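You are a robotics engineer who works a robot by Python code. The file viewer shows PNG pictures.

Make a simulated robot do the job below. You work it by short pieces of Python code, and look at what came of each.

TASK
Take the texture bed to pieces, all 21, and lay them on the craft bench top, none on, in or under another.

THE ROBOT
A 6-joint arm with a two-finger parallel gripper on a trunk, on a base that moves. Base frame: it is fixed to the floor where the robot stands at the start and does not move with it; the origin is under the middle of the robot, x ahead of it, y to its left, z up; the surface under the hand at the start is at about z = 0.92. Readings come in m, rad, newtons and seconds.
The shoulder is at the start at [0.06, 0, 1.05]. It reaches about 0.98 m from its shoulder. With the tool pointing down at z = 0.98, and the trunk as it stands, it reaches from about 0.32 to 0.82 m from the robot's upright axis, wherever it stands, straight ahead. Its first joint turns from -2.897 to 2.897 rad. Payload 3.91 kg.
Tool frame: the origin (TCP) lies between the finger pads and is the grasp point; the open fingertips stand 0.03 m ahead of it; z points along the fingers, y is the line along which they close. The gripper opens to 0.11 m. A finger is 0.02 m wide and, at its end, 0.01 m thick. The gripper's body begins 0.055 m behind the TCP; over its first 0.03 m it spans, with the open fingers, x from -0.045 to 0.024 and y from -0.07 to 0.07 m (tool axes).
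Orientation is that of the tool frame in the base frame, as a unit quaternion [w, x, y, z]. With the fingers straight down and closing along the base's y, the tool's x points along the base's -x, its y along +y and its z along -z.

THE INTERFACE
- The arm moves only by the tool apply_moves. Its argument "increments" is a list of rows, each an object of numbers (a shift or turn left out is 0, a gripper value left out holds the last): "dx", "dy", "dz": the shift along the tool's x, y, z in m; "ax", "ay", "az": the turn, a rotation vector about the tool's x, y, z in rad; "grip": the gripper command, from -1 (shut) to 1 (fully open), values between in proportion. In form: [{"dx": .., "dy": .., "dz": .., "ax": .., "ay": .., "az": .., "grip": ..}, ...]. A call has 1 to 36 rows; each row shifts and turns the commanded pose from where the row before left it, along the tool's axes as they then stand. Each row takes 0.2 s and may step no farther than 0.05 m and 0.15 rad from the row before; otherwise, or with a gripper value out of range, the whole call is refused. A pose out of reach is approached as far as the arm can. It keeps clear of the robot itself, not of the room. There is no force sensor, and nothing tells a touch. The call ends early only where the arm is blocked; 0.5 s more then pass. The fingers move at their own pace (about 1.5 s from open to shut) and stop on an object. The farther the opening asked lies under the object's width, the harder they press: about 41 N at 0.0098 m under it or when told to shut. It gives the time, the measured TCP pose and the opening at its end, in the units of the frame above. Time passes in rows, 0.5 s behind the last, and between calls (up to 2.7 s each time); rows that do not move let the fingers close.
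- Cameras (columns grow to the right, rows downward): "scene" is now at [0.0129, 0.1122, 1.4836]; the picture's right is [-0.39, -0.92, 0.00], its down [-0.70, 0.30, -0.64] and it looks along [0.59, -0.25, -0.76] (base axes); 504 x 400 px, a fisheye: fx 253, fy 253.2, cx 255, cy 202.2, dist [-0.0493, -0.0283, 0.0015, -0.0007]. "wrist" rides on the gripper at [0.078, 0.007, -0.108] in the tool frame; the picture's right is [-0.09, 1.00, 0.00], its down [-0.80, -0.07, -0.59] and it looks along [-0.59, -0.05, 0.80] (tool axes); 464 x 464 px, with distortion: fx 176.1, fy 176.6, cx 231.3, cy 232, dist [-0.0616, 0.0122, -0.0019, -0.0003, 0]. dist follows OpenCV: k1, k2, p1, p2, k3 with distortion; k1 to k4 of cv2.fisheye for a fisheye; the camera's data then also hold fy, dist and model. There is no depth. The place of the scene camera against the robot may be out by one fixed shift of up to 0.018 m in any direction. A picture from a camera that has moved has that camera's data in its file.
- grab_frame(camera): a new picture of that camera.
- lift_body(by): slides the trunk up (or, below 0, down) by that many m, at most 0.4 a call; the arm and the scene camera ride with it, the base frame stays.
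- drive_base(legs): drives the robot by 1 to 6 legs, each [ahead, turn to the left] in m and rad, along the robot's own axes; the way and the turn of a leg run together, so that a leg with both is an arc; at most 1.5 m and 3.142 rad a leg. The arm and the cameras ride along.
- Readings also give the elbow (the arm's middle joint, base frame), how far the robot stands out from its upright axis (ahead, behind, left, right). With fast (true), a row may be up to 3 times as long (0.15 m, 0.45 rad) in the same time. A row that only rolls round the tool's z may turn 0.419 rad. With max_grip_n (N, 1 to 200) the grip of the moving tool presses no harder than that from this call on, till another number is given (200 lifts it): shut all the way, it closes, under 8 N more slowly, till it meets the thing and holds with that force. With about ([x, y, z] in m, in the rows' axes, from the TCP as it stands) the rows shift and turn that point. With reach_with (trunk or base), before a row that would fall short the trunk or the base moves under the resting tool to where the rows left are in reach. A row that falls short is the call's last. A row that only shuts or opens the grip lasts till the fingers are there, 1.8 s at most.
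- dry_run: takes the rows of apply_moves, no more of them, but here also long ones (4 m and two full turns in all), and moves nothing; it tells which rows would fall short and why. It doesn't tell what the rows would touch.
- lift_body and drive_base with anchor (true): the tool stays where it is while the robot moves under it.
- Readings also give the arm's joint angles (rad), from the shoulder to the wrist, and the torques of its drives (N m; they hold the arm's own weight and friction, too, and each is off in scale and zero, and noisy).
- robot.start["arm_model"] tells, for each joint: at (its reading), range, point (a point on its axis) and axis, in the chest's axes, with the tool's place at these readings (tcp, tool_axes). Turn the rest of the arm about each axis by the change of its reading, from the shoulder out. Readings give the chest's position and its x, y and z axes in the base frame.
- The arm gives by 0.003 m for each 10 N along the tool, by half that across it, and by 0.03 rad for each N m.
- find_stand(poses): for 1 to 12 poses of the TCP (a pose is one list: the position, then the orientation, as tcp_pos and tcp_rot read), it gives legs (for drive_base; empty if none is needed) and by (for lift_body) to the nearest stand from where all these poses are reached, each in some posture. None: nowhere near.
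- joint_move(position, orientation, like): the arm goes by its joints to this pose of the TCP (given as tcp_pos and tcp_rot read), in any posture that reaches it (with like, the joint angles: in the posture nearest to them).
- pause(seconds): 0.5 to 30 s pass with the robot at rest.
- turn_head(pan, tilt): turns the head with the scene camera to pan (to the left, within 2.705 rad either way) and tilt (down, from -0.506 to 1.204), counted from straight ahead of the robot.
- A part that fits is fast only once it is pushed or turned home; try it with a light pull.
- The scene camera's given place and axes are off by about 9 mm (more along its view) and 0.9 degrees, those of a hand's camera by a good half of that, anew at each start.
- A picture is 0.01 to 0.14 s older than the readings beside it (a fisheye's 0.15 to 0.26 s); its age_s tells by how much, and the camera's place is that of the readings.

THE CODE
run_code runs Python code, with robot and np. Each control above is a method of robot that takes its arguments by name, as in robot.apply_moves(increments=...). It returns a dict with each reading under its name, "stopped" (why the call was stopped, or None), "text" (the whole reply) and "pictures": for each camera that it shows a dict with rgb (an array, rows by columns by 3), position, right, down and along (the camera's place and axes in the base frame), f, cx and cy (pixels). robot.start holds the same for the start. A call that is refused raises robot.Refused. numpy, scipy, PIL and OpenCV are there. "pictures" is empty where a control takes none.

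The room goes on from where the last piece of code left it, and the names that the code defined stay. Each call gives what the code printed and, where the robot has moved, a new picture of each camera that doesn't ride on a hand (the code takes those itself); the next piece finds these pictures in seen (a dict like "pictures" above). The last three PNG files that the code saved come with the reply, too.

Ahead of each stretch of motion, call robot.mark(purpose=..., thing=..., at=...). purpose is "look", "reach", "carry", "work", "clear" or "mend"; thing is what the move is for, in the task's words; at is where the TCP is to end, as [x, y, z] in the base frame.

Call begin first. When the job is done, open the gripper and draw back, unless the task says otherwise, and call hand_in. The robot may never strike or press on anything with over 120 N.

Request:
begin()

```text
The code runs in /workdir/runs/start0.
clock: 0.0
tcp_pos: [0.4288, -0.0339, 1.1897]
tcp_rot: [0.0, 0.0, 1.0, 0.0]
grip_width: 0.1099
joint angles: [0.091, -0.089, 0.0, 1.916, 0.0, 1.314, -0.091]
joint torques: [0.0, -10.52, -0.23, -8.92, 0.08, -0.25, -0.06]
elbow: [0.0618, -0.0007, 1.4524]
trunk travel left (down, up): [-0.475, 0.135]
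robot x, y, heading: [-0.0021, 0.0003, -0.0]
stands out: [0.473, 0.26, 0.263, 0.263]
chest position: [0.0009, -0.0002, 1.0498]
chest axes: [[1.0, 0.0, 0.0], [0.0, 1.0, 0.0], [0.0, 0.0, 1.0]]
head pan, tilt: [-0.401, 0.871]
at 0 s; pictures: scene
```

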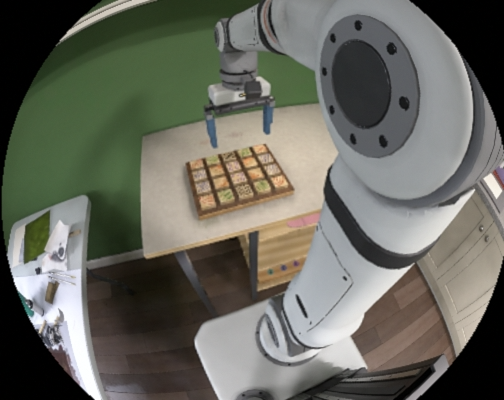

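```python
import json
from PIL import Image
print({k:v for k,v in robot.start.items() if k not in('pictures',)})
s=robot.grab_frame(camera='scene')
w=robot.grab_frame(camera='wrist')
print(s.keys())
for r in (s,w):
    for k,p in r['pictures'].items():
        print(k,{a:b for a,b in p.items() if a!='rgb'})
S0=s['pictures']['scene'];W0=w['pictures']['wrist']
Image.fromarray(S0['rgb']).crop((120,80,360,280)).resize((1200,1000),Image.LANCZOS).save('s.png')
Image.fromarray(W0['rgb']).resize((1160,1160),Image.LANCZOS).save('w.png')
```

```text
{'stopped': None, 'text': 'clock: 0.0\ntcp_pos: [0.4288, -0.0339, 1.1897]\ntcp_rot: [0.0, 0.0, 1.0, 0.0]\ngrip_width: 0.1099\njoint angles: [0.091, -0.089, 0.0, 1.916, 0.0, 1.314, -0.091]\njoint torques: [0.0, -10.52, -0.23, -8.92, 0.08, -0.25, -0.06]\nelbow: [0.0618, -0.0007, 1.4524]\ntrunk travel left (down, up): [-0.475, 0.135]\nrobot x, y, heading: [-0.0021, 0.0003, -0.0]\nstands out: [0.473, 0.26, 0.263, 0.263]\nchest position: [0.0009, -0.0002, 1.0498]\nchest axes: [[1.0, 0.0, 0.0], [0.0, 1.0, 0.0], [0.0, 0.0, 1.0]]\nhead pan, tilt: [-0.401, 0.871]', 'clock': 0.0, 'tcp_pos': [0.4288, -0.0339, 1.1897], 'tcp_rot': [0.0, 0.0, 1.0, 0.0], 'grip_width': 0.1099, 'joint angles': [0.091, -0.089, 0.0, 1.916, 0.0, 1.314, -0.091], 'joint torques': [0.0, -10.52, -0.23, -8.92, 0.08, -0.25, -0.06], 'elbow': [0.0618, -0.0007, 1.4524], 'trunk travel left (down, up)': [-0.475, 0.135], 'robot x, y, heading': [-0.0021, 0.0003, -0.0], 'stands out': [0.473, 0.26, 0.263, 0.263], 'chest position': [0.0009, -0.0002, 1.0498], 'chest axes': [[1.0, 0.0, 0.0], [0.0, 1.0, 0.0], [0.0, 0.0, 1.0]], 'head pan, tilt': [-0.401, 0.871], 'arm_model': {'at': [0.09163, -0.08901, 0.0, 1.91602, -0.00017, 1.31458, -0.09128], 'range': [[-2.86234, 2.86234], [-1.46608, 2.05949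], [0.0, 0.0], [0.03491, 2.56563], [-2.86234, 2.86234], [-2.00713, 2.00713], [-3.00197, 3.00197]], 'point': [[0.06, 0.0, -0.1598], [0.06, 0.0, 0.0002], [0.0493, 0.001, 0.1197], [0.062, -0.0002, 0.4019], [0.1856, -0.0116, 0.4085], [0.428, -0.0338, 0.3448], [0.428, -0.0338, 0.2748]], 'axis': [[0.0, 0.0, -1.0], [0.0914, 0.9958, 0.0], [0.0, 0.0, 0.0], [0.0914, 0.9958, 0.0], [0.9633, -0.0884, -0.2533], [0.0914, 0.9958, -0.0001], [0.0002, -0.0001, -1.0]], 'slides': [False, False, False, False, False, False, False], 'tcp': [0.428, -0.0338, 0.1398], 'tool_axes': [[-1.0, 0.0003, -0.0002], [0.0003, 1.0, -0.0001], [0.0002, -0.0001, -1.0]]}}
dict_keys(['stopped', 'text', 'taken', 'pictures'])
scene {'position': array([0.0129, 0.1122, 1.4836]), 'right': array([-0.3907, -0.9205,  0.    ]), 'down': array([-0.7037,  0.2987, -0.6447]), 'along': array([ 0.5934, -0.2519, -0.7645]), 'f': 253.0, 'cx': 255.0, 'cy': 202.2, 'fy': 253.2, 'dist': array([-0.0493, -0.0283,  0.0015, -0.0007]), 'model': 'fisheye', 'age_s': 0.163}
wrist {'position': array([ 0.35  , -0.0267,  1.2971]), 'right': array([ 0.0897,  0.996 , -0.0011]), 'down': array([ 0.8006, -0.0715,  0.5949]), 'along': array([ 0.5924, -0.0542, -0.8038]), 'f': 176.1, 'cx': 231.3, 'cy': 232.0, 'fy': 176.6, 'dist': array([-0.0616,  0.0122, -0.0019, -0.0003,  0.    ]), 'model': 'radial', 'age_s': 0.104}
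at 0 s; pictures: s.png, w.png
```

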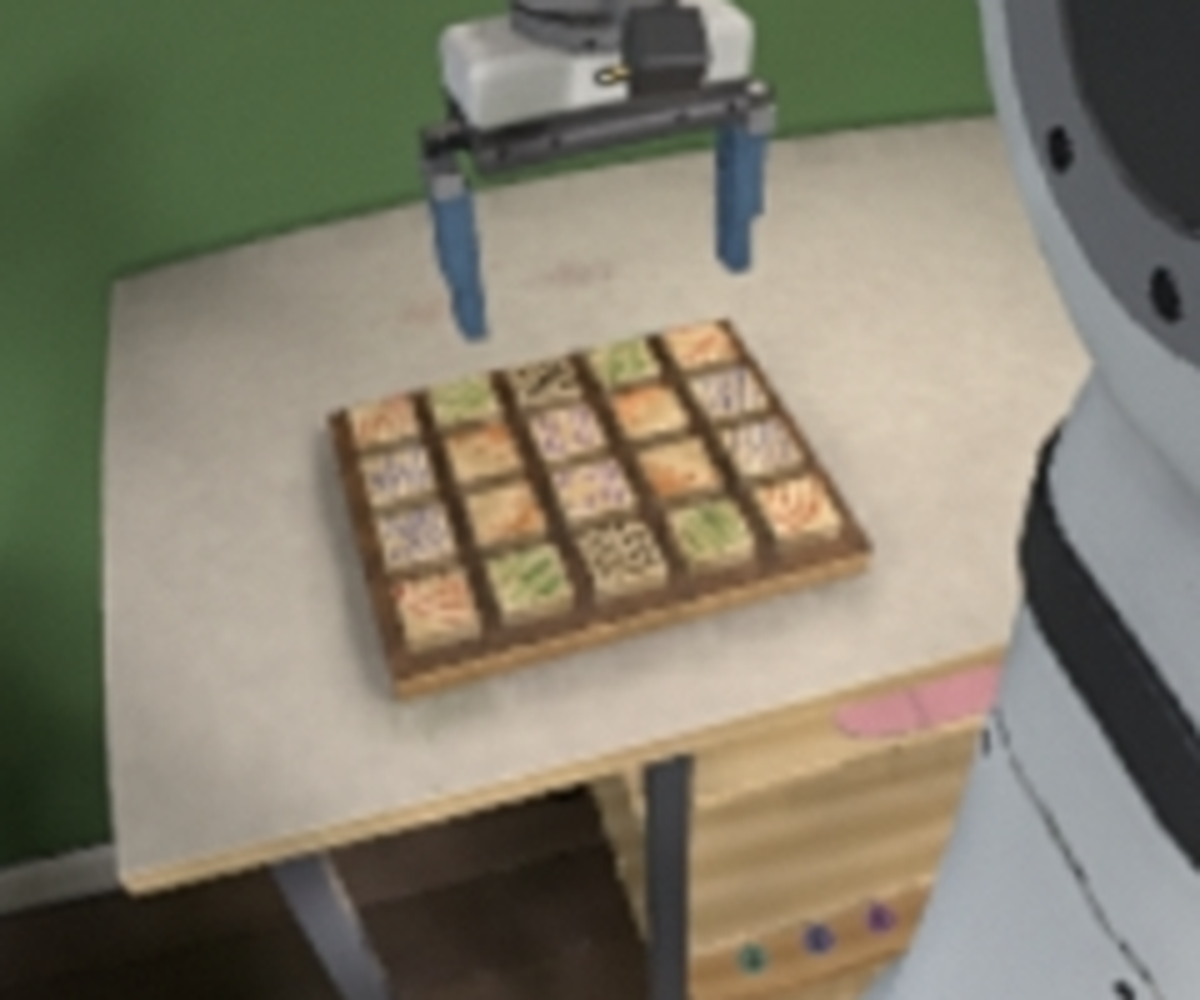

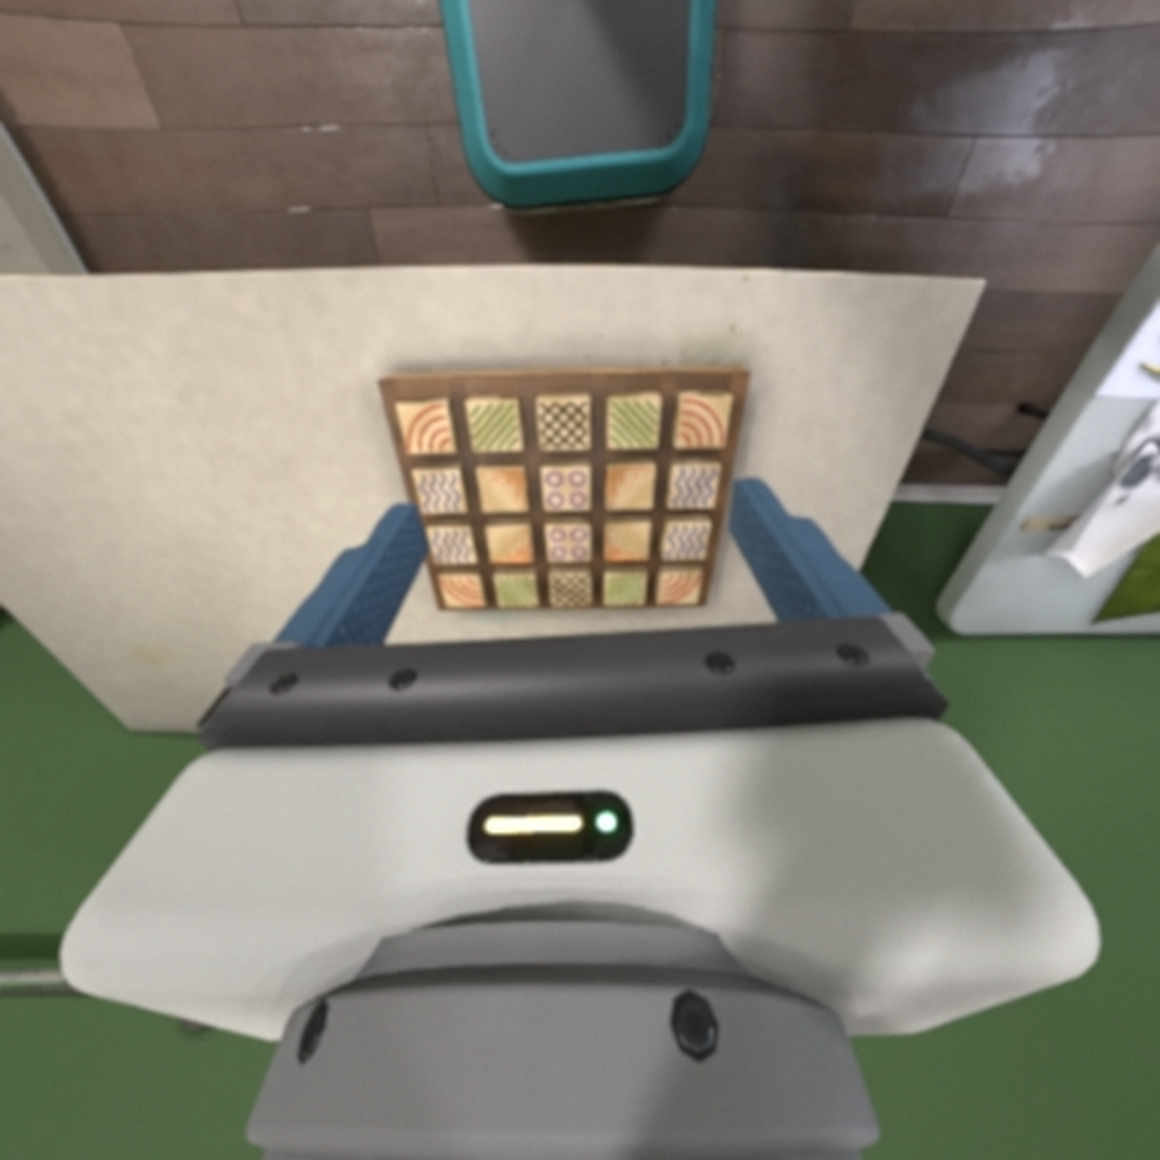

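```python
import cv2
from scipy.spatial.transform import Rotation as Rot
def Kof(p): return np.array([[p['f'],0,p['cx']],[0,p['fy'],p['cy']],[0,0,1.]])
def Rof(p):
    R=np.array([p['right'],p['down'],p['along']]); u,_,vt=np.linalg.svd(R); return u@vt
def proj(p,X):
    X=np.atleast_2d(np.asarray(X,float)); c=(X-p['position'])@Rof(p).T
    if p['model']=='fisheye':
        r=np.hypot(c[:,0],c[:,1]); th=np.arctan2(r,c[:,2]); k=p['dist']
        td=th*(1+k[0]*th**2+k[1]*th**4+k[2]*th**6+k[3]*th**8)
        s=td/np.maximum(r,1e-12); return np.c_[p['cx']+p['f']*c[:,0]*s,p['cy']+p['fy']*c[:,1]*s]
    x=c[:,0]/c[:,2];y=c[:,1]/c[:,2];k1,k2,p1,p2,k3=p['dist'];r2=x*x+y*y
    g=1+k1*r2+k2*r2**2+k3*r2**3
    return np.c_[p['cx']+p['f']*(x*g+2*p1*x*y+p2*(r2+2*x*x)),p['cy']+p['fy']*(y*g+p1*(r2+2*y*y)+2*p2*x*y)]
def ray(p,uv):
    uv=np.atleast_2d(np.asarray(uv,float)).reshape(-1,1,2)
    if p['model']=='fisheye': n=cv2.fisheye.undistortPoints(uv,Kof(p),np.array(p['dist']))
    else: n=cv2.undistortPointsIter(uv,Kof(p),np.array(p['dist']),None,None,(3,100,1e-9))
    d=np.c_[n.reshape(-1,2),np.ones(len(uv))]@Rof(p); return d/np.linalg.norm(d,axis=1)[:,None]
def onz(p,uv,z):
    d=ray(p,uv); return p['position']+d*((z-p['position'][2])/d[:,2])[:,None]
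def tri(ps,uvs):
    A=np.zeros((3,3));b=np.zeros(3);ds=[]
    for p,uv in zip(ps,uvs):
        d=ray(p,uv)[0];M=np.eye(3)-np.outer(d,d);A+=M;b+=M@p['position'];ds.append(M)
    X=np.linalg.solve(A,b);return X,[np.linalg.norm(M@(X-p['position'])) for M,p in zip(ds,ps)]
def crop(p,box,sc,fn):
    im=Image.fromarray(p['rgb'] if isinstance(p,dict) else p).crop(box); im=im.resize((im.width*sc,im.height*sc),Image.BICUBIC); im.save(fn); return im
def ortho(p,x0,x1,y0,y1,z,res=0.001,rgb=None):
    xs=np.arange(x1,x0,-res);ys=np.arange(y1,y0,-res)
    X,Y=np.meshgrid(xs,ys,indexing='ij');P=np.c_[X.ravel(),Y.ravel(),np.full(X.size,z)]
    uv=proj(p,P).astype(np.float32).reshape(X.shape+(2,))
    return cv2.remap(p['rgb'] if rgb is None else rgb,uv[...,0],uv[...,1],cv2.INTER_CUBIC)
def avg(cam,n=6):
    L=[robot.grab_frame(camera=cam)['pictures'][cam] for i in range(n)]
    p=dict(L[-1]);p['rgb']=np.mean([l['rgb'].astype(float) for l in L],0).round().astype(np.uint8);return p
S0=avg('scene');W0=avg('wrist')
crop(W0,(140,135,310,255),8,'w.png');crop(S0,(175,135,305,230),10,'s.png')
print(onz(W0,[[0,110],[394,112],[50,292],[230,106]],0.92))
print(onz(S0,[[145,258],[142,136],[320,209],[318,103]],0.92))
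```

```text
[[ 0.31119974 -0.45544984  0.92      ]
 [ 0.38144692  0.27256075  0.92      ]
 [ 0.85602776 -0.78130373  0.92      ]
 [ 0.35172964 -0.02952703  0.92      ]]
[[ 0.38583766  0.27322229  0.92      ]
 [ 0.98776855  0.23125179  0.92      ]
 [ 0.3522292  -0.23826807  0.92      ]
 [ 0.92348919 -0.61608713  0.92      ]]
at 0 s; pictures: w.png, s.png
```

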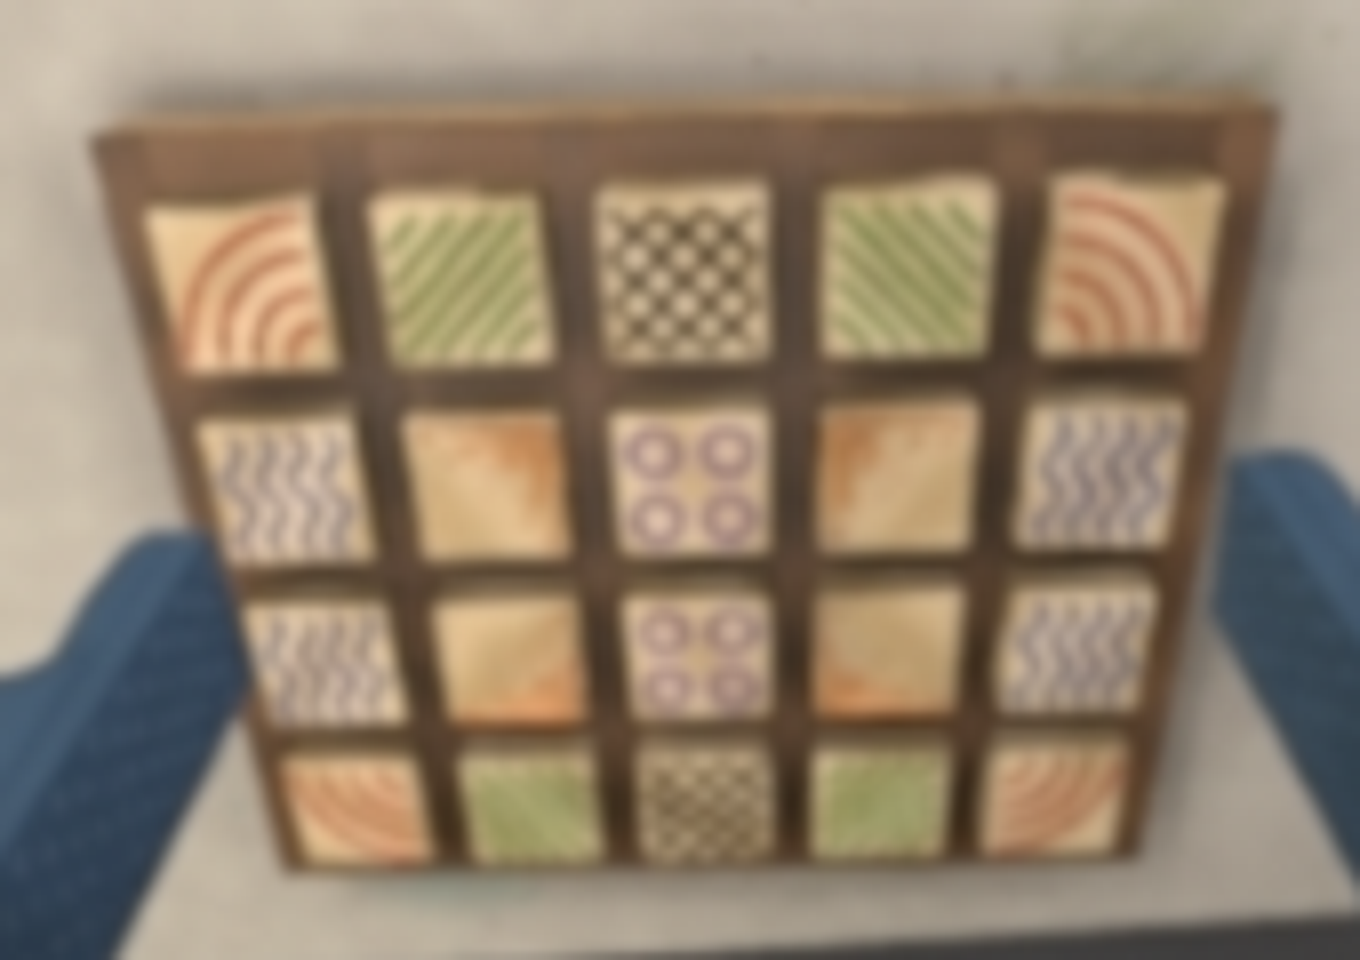

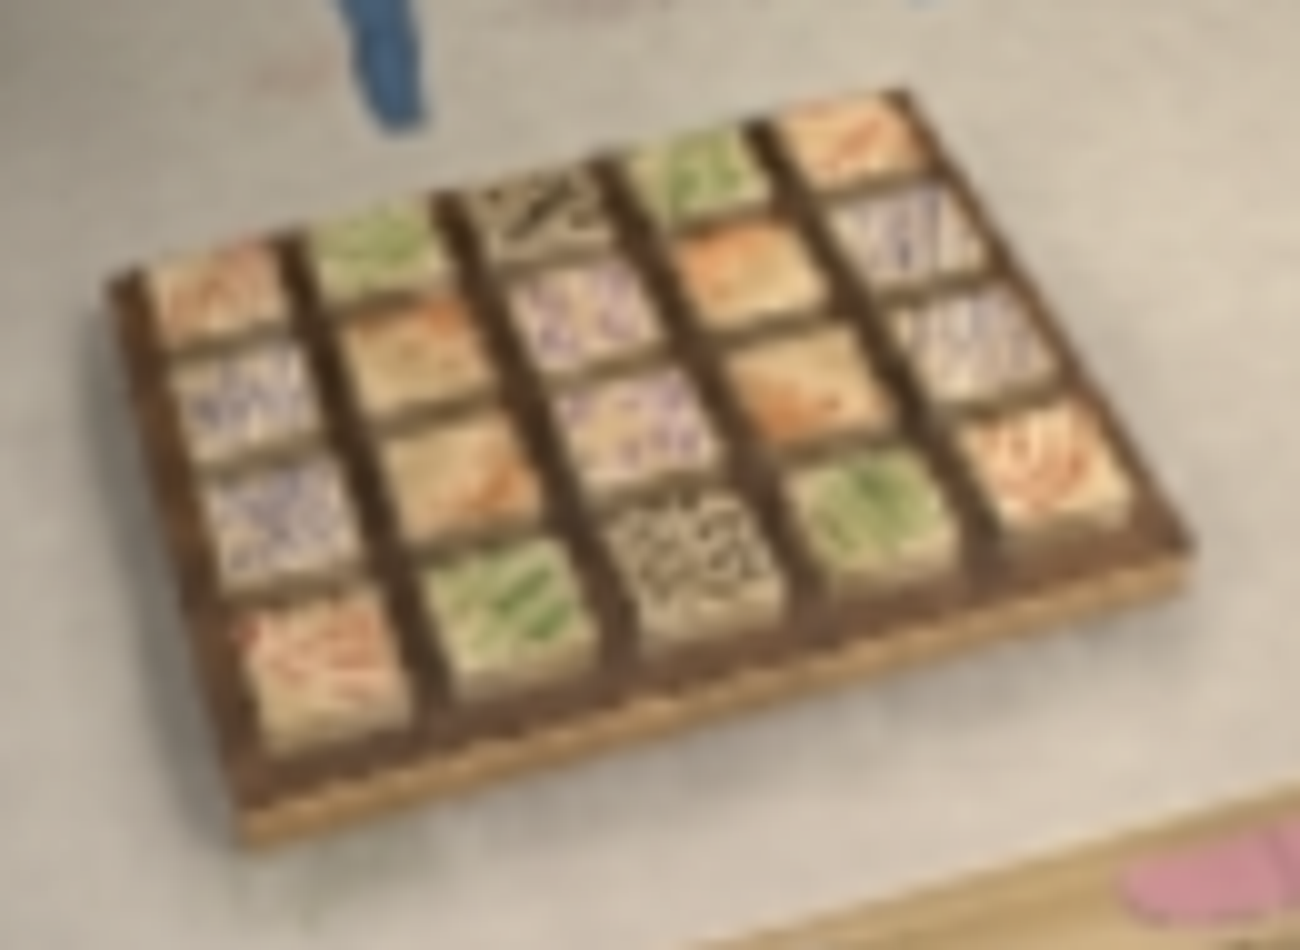

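```python
cw=lambda u,v:(140+u/8-.5,135+v/8-.5)
cs=lambda u,v:(175+u/10-.5,135+v/10-.5)
for n,a,b in [('nr',(92,143),(1195,545)),('nl',(1280,108),(240,815)),('fr',(285,875),(900,90)),('fl',(1140,860),(105,285)),
 ('t near right c',(245,288),(1035,460)),('t near left c',(1130,268),(320,652)),('t near mid',(685,277),(690,550)),('far r',(355,812),(850,135)),('far l',(1055,802),(215,290)),('r1c2',(692,485),(632,425)),('r2c2',(698,660),(585,312))]:
    print(n,tri([W0,S0],[cw(*a),cs(*b)]))
print(tri([W0,S0],[(394,112),(145,257)]))
Image.fromarray(ortho(W0,0.3,1.05,-0.9,0.35,0.92)).save('w.png')
Image.fromarray(ortho(S0,0.3,1.05,-0.9,0.35,0.92)).save('s.png')
```

```text
nr (array([ 0.40301683, -0.16875451,  0.98321606]), [np.float64(0.000493420469683088), np.float64(0.0004934204696830405)])
nl (array([0.42586144, 0.09180747, 0.96476789]), [np.float64(0.005099385757584063), np.float64(0.005099385757584131)])
fr (array([ 0.56694489, -0.15679587,  1.02908285]), [np.float64(0.002746165466421703), np.float64(0.002746165466421746)])
fl (array([0.64808386, 0.0799462 , 0.9622714 ]), [np.float64(0.008722047771515456), np.float64(0.008722047771515798)])
t near right c (array([ 0.43070469, -0.13426886,  1.00471549]), [np.float64(0.0018836590278682435), np.float64(0.0018836590278681587)])
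t near left c (array([0.45337789, 0.05719376, 0.98411508]), [np.float64(0.006556997498433613), np.float64(0.006556997498433636)])
t near mid (array([ 0.44124523, -0.0415015 ,  0.99643178]), [np.float64(0.0044091869865864886), np.float64(0.0044091869865865605)])
far r (array([ 0.54564765, -0.13160676,  1.03411801]), [np.float64(0.0032934565117658516), np.float64(0.0032934565117658694)])
far l (array([0.60631648, 0.04830555, 0.98215621]), [np.float64(0.008824581369268121), np.float64(0.008824581369267977)])
r1c2 (array([ 0.48817848, -0.04392905,  0.99902016]), [np.float64(0.005594022942704813), np.float64(0.00559402294270494)])
r2c2 (array([ 0.53379553, -0.04694797,  1.00180667]), [np.float64(0.006105503580095895), np.float64(0.006105503580095919)])
(array([0.38207813, 0.2689411 , 0.92736711]), [np.float64(0.0020907284208412447), np.float64(0.0020907284208412733)])
at 0 s; pictures: w.png, s.png
```

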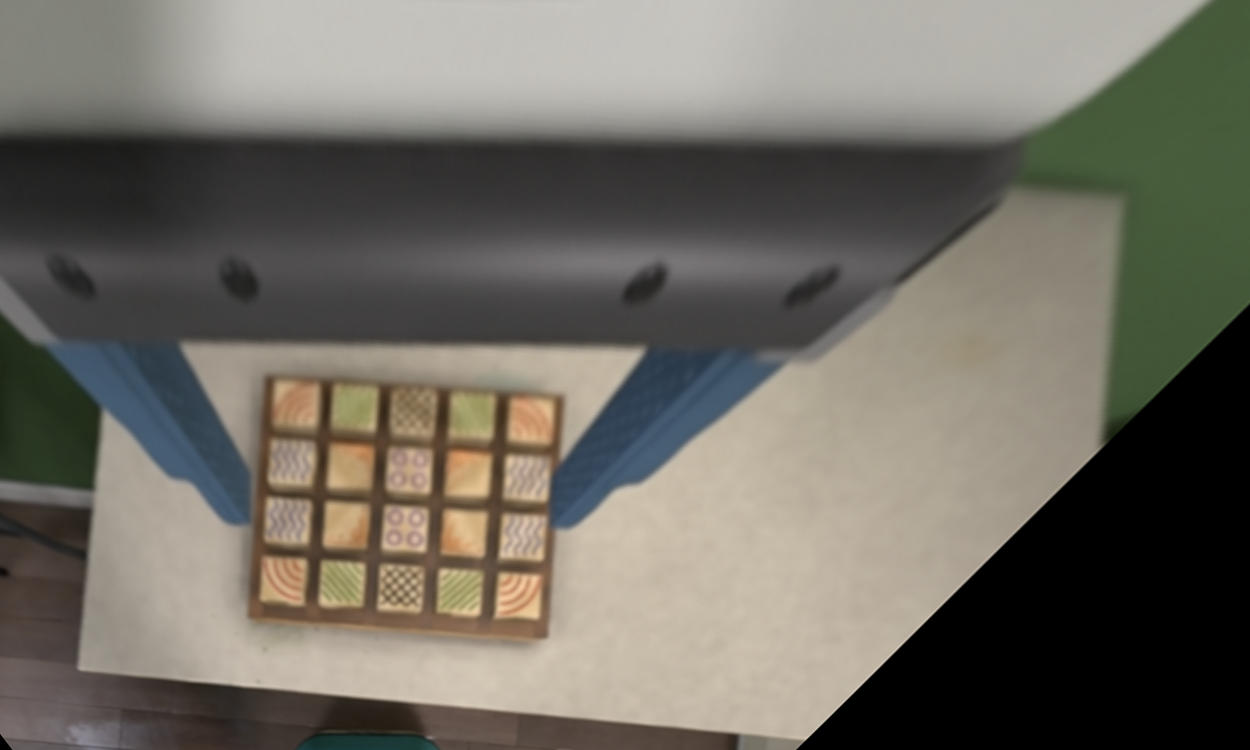

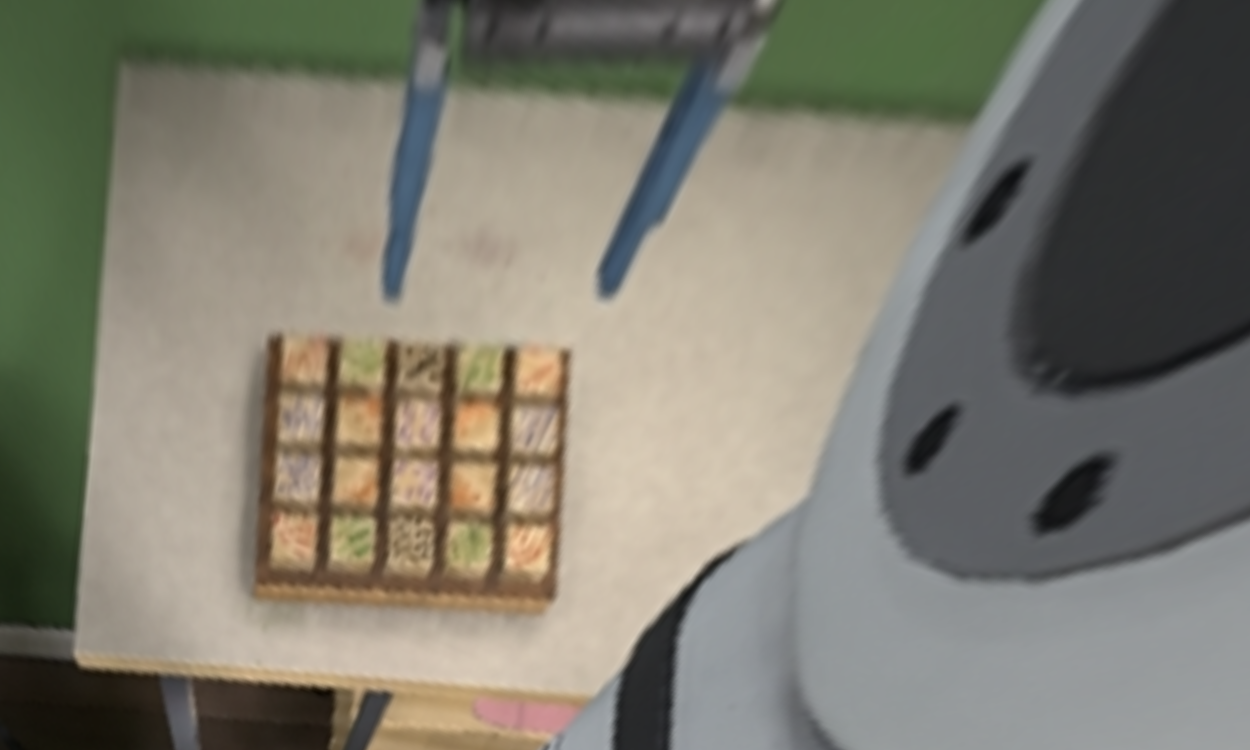

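```python
from PIL import ImageDraw
def qR(q): return Rot.from_quat([q[1],q[2],q[3],q[0]]).as_matrix()
st=robot.start
P0=np.array(st['tcp_pos']);R0=qR(st['tcp_rot'])
print(R0.T@(W0['position']-P0), Rof(W0)@R0)
def overlay(p,box,sc,pts,fn=None,lines=(),col='red'):
    im=Image.fromarray(p['rgb']).crop(box); im=im.resize((im.width*sc,im.height*sc),Image.BICUBIC); d=ImageDraw.Draw(im)
    f=lambda uv:((uv[0]-box[0]+.5)*sc,(uv[1]-box[1]+.5)*sc)
    if len(pts):
      for uv in proj(p,pts):
        x,y=f(uv); d.ellipse([x-2,y-2,x+2,y+2],fill=col)
    for L in lines:
        d.line([f(uv) for uv in proj(p,L)],fill=col,width=1)
    if fn: im.save(fn)
    return im
pts=[P0+R0@np.array([x,s*y,z]) for x in(-.01,.01) for s in(-1,1) for y in(.055,.065) for z in (.03,0,-.03)]
a=overlay(W0,(100,180,190,270),8,pts);b=overlay(W0,(280,175,370,265),8,pts)
im=Image.new('RGB',(1440,720));im.paste(a,(0,0));im.paste(b,(720,0));im.save('w.png')
overlay(S0,(190,70,290,160),10,pts,'s.png')
```

```text
[ 0.0788  0.0072 -0.1074] [[-0.08970738  0.99596759  0.00106796]
 [-0.80061986 -0.0714744  -0.59489432]
 [-0.59241913 -0.05422144  0.80380321]]
at 0 s; pictures: w.png, s.png
```

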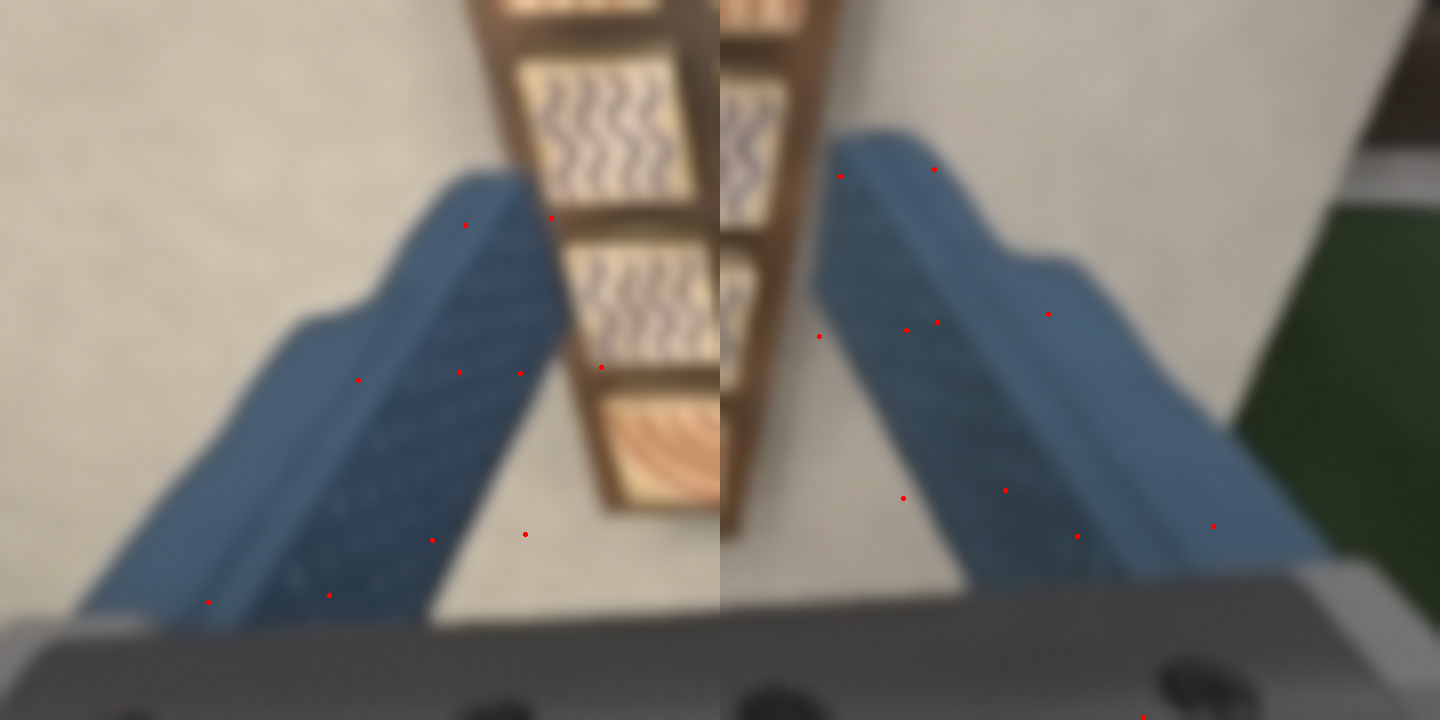

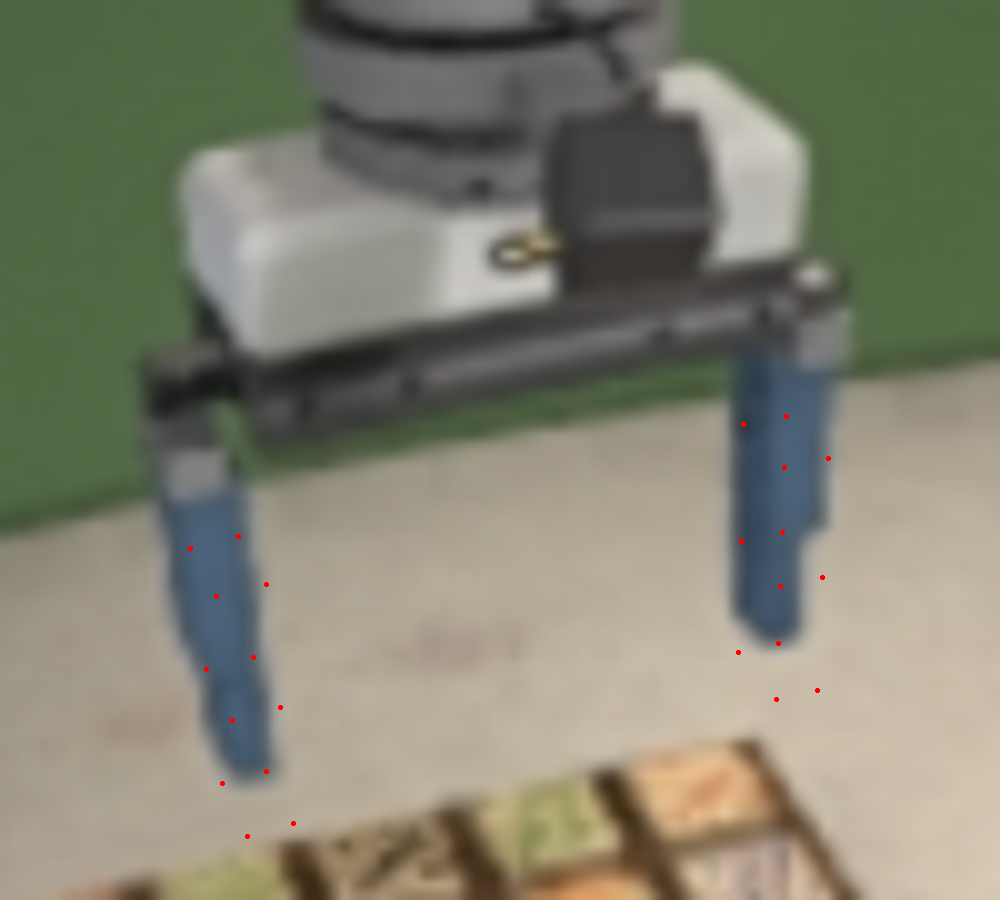

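```python
RD=np.diag([-1.,1,-1])
def Ryaw(a): return Rot.from_euler('z',a).as_matrix()@RD
g_of=lambda w: float(np.clip(w/0.055-1,-1,1))
cmd={'P':P0.copy(),'R':R0.copy(),'w':0.11}
last=dict(robot.start)
def rows_for(poses):
    P,R=cmd['P'],cmd['R'];rows=[]
    for p,r,w in poses:
        d=R.T@(p-P);a=Rot.from_matrix(R.T@r).as_rotvec()
        row=dict(dx=float(d[0]),dy=float(d[1]),dz=float(d[2]),ax=float(a[0]),ay=float(a[1]),az=float(a[2]))
        if w is not None: row['grip']=g_of(w)
        rows.append(row);P,R=p,r
    return rows
def send(poses,**kw):
    global last
    r=robot.apply_moves(increments=rows_for(poses),**kw);last=r
    cmd['P'],cmd['R']=np.array(poses[-1][0]),poses[-1][1]
    for p in poses:
        if p[2] is not None: cmd['w']=p[2]
    e=np.array(r['tcp_pos'])-cmd['P'];ea=Rot.from_matrix(qR(r['tcp_rot'])@cmd['R'].T).as_rotvec()
    print('t',r['clock'],'tcp',r['tcp_pos'],'err mm',(e*1e3).round(1),'deg',np.degrees(ea).round(2),'w',r['grip_width'],'STOP '+str(r['stopped']) if r['stopped'] else '')
    return r
def line(P1,R1=None,w=None,step=0.04,n=None):
    Pa,Ra=cmd['P'],cmd['R'];R1=Ra if R1 is None else R1;P1=np.array(P1,float)
    rv=Rot.from_matrix(Ra.T@R1).as_rotvec()
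    if n is None: n=max(1,int(np.ceil(np.linalg.norm(P1-Pa)/step*1.3)),int(np.ceil(np.linalg.norm(rv)/0.1)))
    out=[]
    for i in range(1,n+1):
        t=i/n;s=0.5*t+0.5*(3*t*t-2*t**3)
        out.append((Pa+s*(P1-Pa),Ra@Rot.from_rotvec(s*rv).as_matrix(),w))
    return out
views=[]
def wview(n=4):
    p=avg('wrist',n);p['P']=np.array(last['tcp_pos']);p['Rt']=qR(last['tcp_rot']);p['w']=last['grip_width'];views.append(p);return p
W0['P']=P0;W0['Rt']=R0;W0['w']=0.1099;views.append(W0)
print(onz(W0,cw(245,288),0.96))
robot.mark(purpose='reach',thing='near right tile of the texture bed',at=[0.447,-0.148,0.985])
r=send(line([0.447,-0.14,1.08],Ryaw(np.radians(-3.5)),w=0.05))
print(r['text'], r['pictures'].keys())
W1=wview()
print(W1['Rt'].T@(W1['position']-W1['P']), Rof(W1)@W1['Rt'])
crop(W1,(130,80,400,300),5,'w.png')
```

```text
[[ 0.44276035 -0.15298255  0.96      ]]
t 1.5 tcp [0.4455, -0.1389, 1.078] err mm [-1.5  1.1 -2. ] deg [ 0.23 -0.01  0.06] w 0.05 
clock: 1.5
tcp_pos: [0.4455, -0.1389, 1.078]
tcp_rot: [0.0, 0.03, 1.0, 0.002]
grip_width: 0.05
joint angles: [0.351, 0.094, 0.0, 2.026, 0.002, 1.023, -0.291]
joint torques: [-0.24, -15.17, -0.23, -7.97, -0.01, -0.33, -0.03]
elbow: [0.1341, -0.0273, 1.4486]
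joints allow a turn about the tool's z of: [3.316, -2.618]
trunk travel left (down, up): [-0.475, 0.135]
robot x, y, heading: [-0.0021, 0.0003, -0.0]
stands out: [0.499, 0.26, 0.263, 0.263]
chest position: [0.0008, 0.0, 1.0499]
chest axes: [[1.0, 0.0, 0.0001], [0.0, 1.0, -0.0002], [-0.0001, 0.0002, 1.0]]
head pan, tilt: [-0.401, 0.871] dict_keys([])
[ 0.07970604  0.00626795 -0.10876626] [[-0.08862409  0.99606441  0.0012059 ]
 [-0.80122227 -0.07056879 -0.59419098]
 [-0.59176739 -0.05362583  0.80432308]]
at 2 s; pictures: scene, w.png
```

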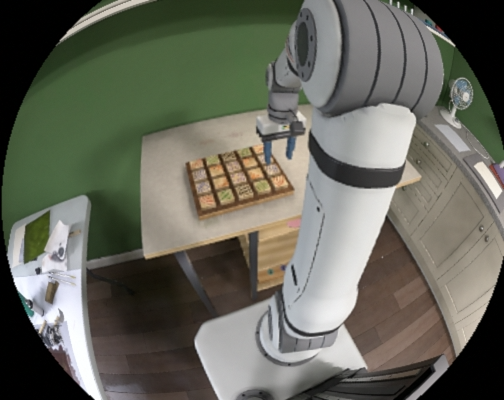

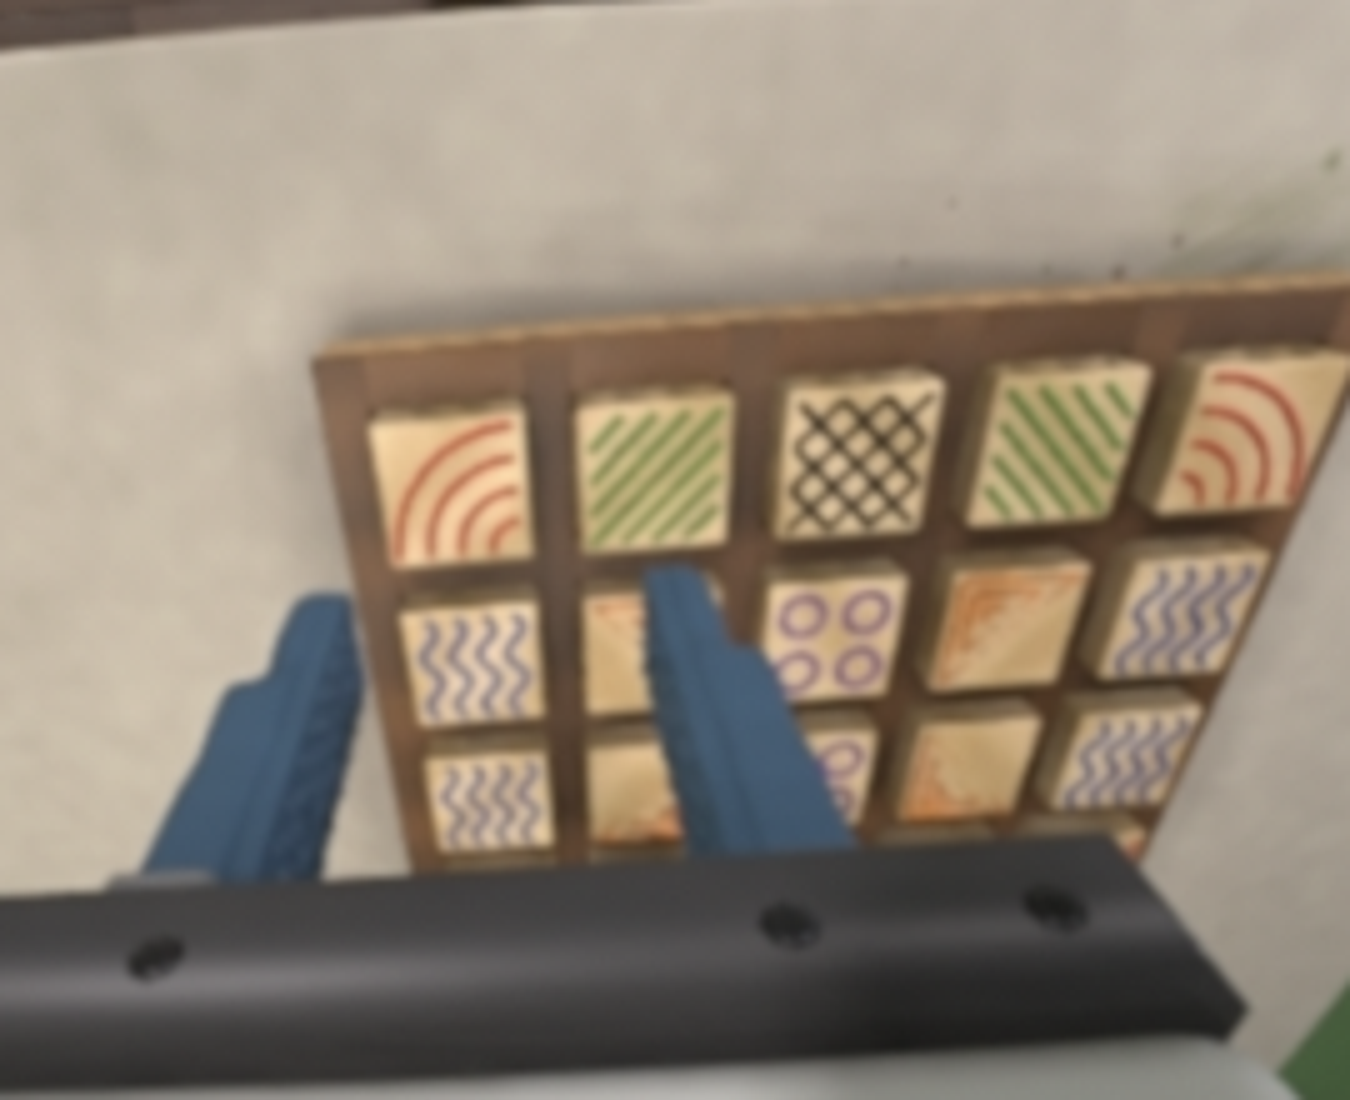

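```python
print(W1['position'], cmd['P']+cmd['R']@np.array([.078,.007,-.108]), W1['Rt'])
c1=lambda u,v:(130+u/5-.5,80+v/5-.5)
for n,a,b in [('board nr',(92,143),(313,360)),('t00 a',(145,210),(368,423)),('t00 c',(340,368),(533,555)),('t02 ctr',(685,277),(860,460)),('t12',(692,485),(832,640)),('t03 c',(992,355),(1112,513)),('t01 d',(392,365),(586,553)),('speck',(1008,80),(1119,273))]:
    print(n,tri([W0,W1],[cw(*a),c1(*b)]))
a=ortho(W0,0.40,0.68,-0.20,0.12,0.955,0.0004);b=ortho(W1,0.40,0.68,-0.20,0.12,0.955,0.0004)
Image.fromarray(np.hstack([a,b])).save('w.png')
```

```text
[ 0.3663 -0.1283  1.1868] [ 0.36957283 -0.12825127  1.188     ] [[-9.98201626e-01  5.99458090e-02  1.19891618e-04]
 [ 5.99458090e-02  9.98193633e-01  3.99638727e-03]
 [ 1.19891618e-04  3.99638727e-03 -9.99992007e-01]]
board nr (array([ 0.40858603, -0.18466432,  0.94660204]), [np.float64(0.0006619429201432563), np.float64(0.0006619429201433057)])
t00 a (array([ 0.42304869, -0.17236107,  0.95737909]), [np.float64(0.0001618287231093168), np.float64(0.00016182872310935967)])
t00 c (array([ 0.46489662, -0.13575698,  0.95734745]), [np.float64(0.0003442842267921938), np.float64(0.00034428422679222366)])
t02 ctr (array([ 0.45033094, -0.04784558,  0.959006  ]), [np.float64(0.00027209702673081174), np.float64(0.00027209702673062185)])
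t12 (array([ 0.50359107, -0.05183322,  0.95851962]), [np.float64(0.00043160659756745446), np.float64(0.00043160659756730614)])
t03 c (array([0.47666589, 0.02578341, 0.95515407]), [np.float64(0.0007332570578228087), np.float64(0.0007332570578227125)])
t01 d (array([ 0.46391626, -0.12126755,  0.96256722]), [np.float64(6.442179541814006e-05), np.float64(6.442179541819675e-05)])
speck (array([0.42095581, 0.03406897, 0.92092553]), [np.float64(8.513084716436923e-05), np.float64(8.51308471642795e-05)])
at 2 s; pictures: w.png
```

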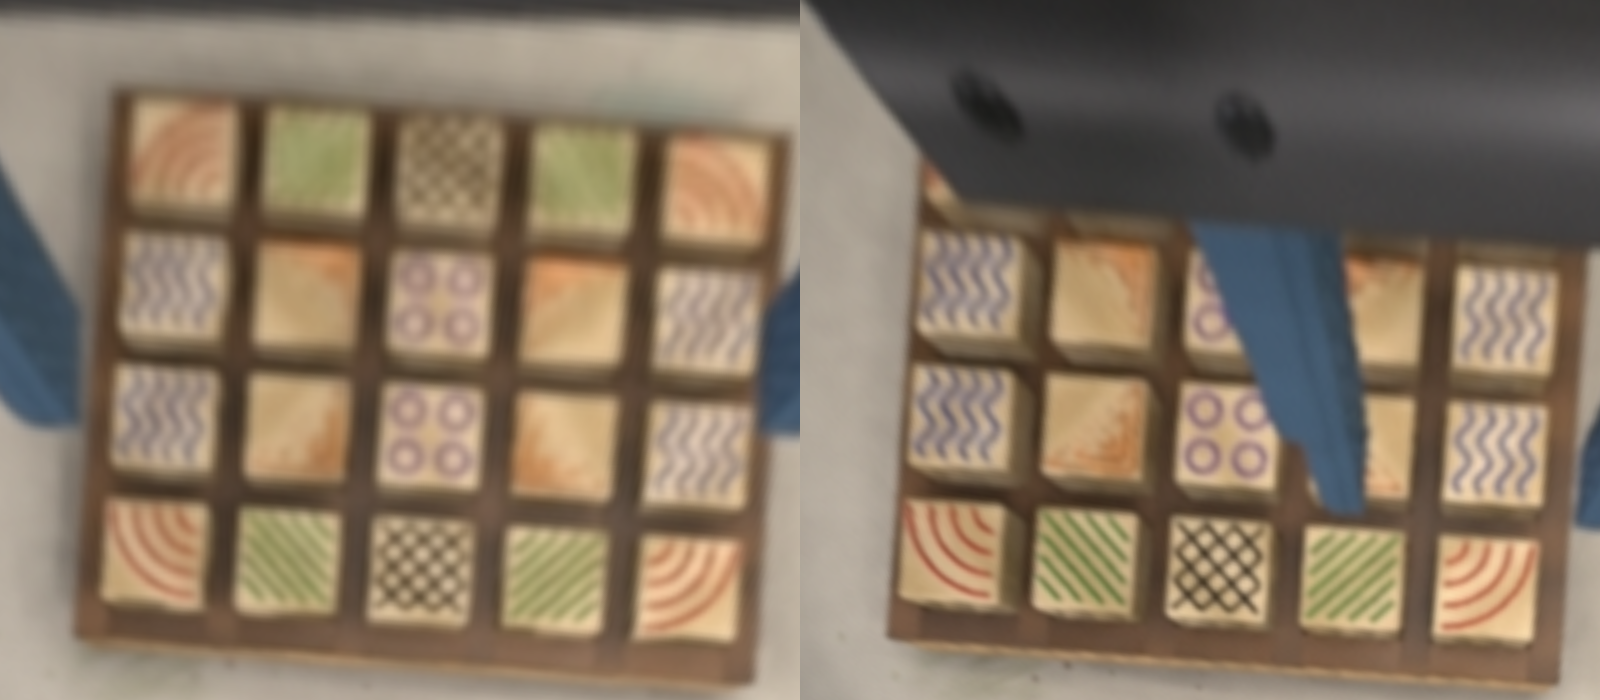

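```python
a=crop(W1,(155,185,215,260),12,'a.png');b=crop(W1,(248,182,308,257),12,'b.png')
im=Image.new('RGB',(1440,900));im.paste(a,(0,0));im.paste(b,(720,0));im.save('w.png')
a=crop(W0,(115,190,175,265),12,'a.png');b=crop(W0,(285,182,345,257),12,'b.png')
im=Image.new('RGB',(1440,900));im.paste(a,(0,0));im.paste(b,(720,0));im.save('s.png')
import os;os.remove('a.png');os.remove('b.png')
```

```text
at 2 s; pictures: w.png, s.png
```

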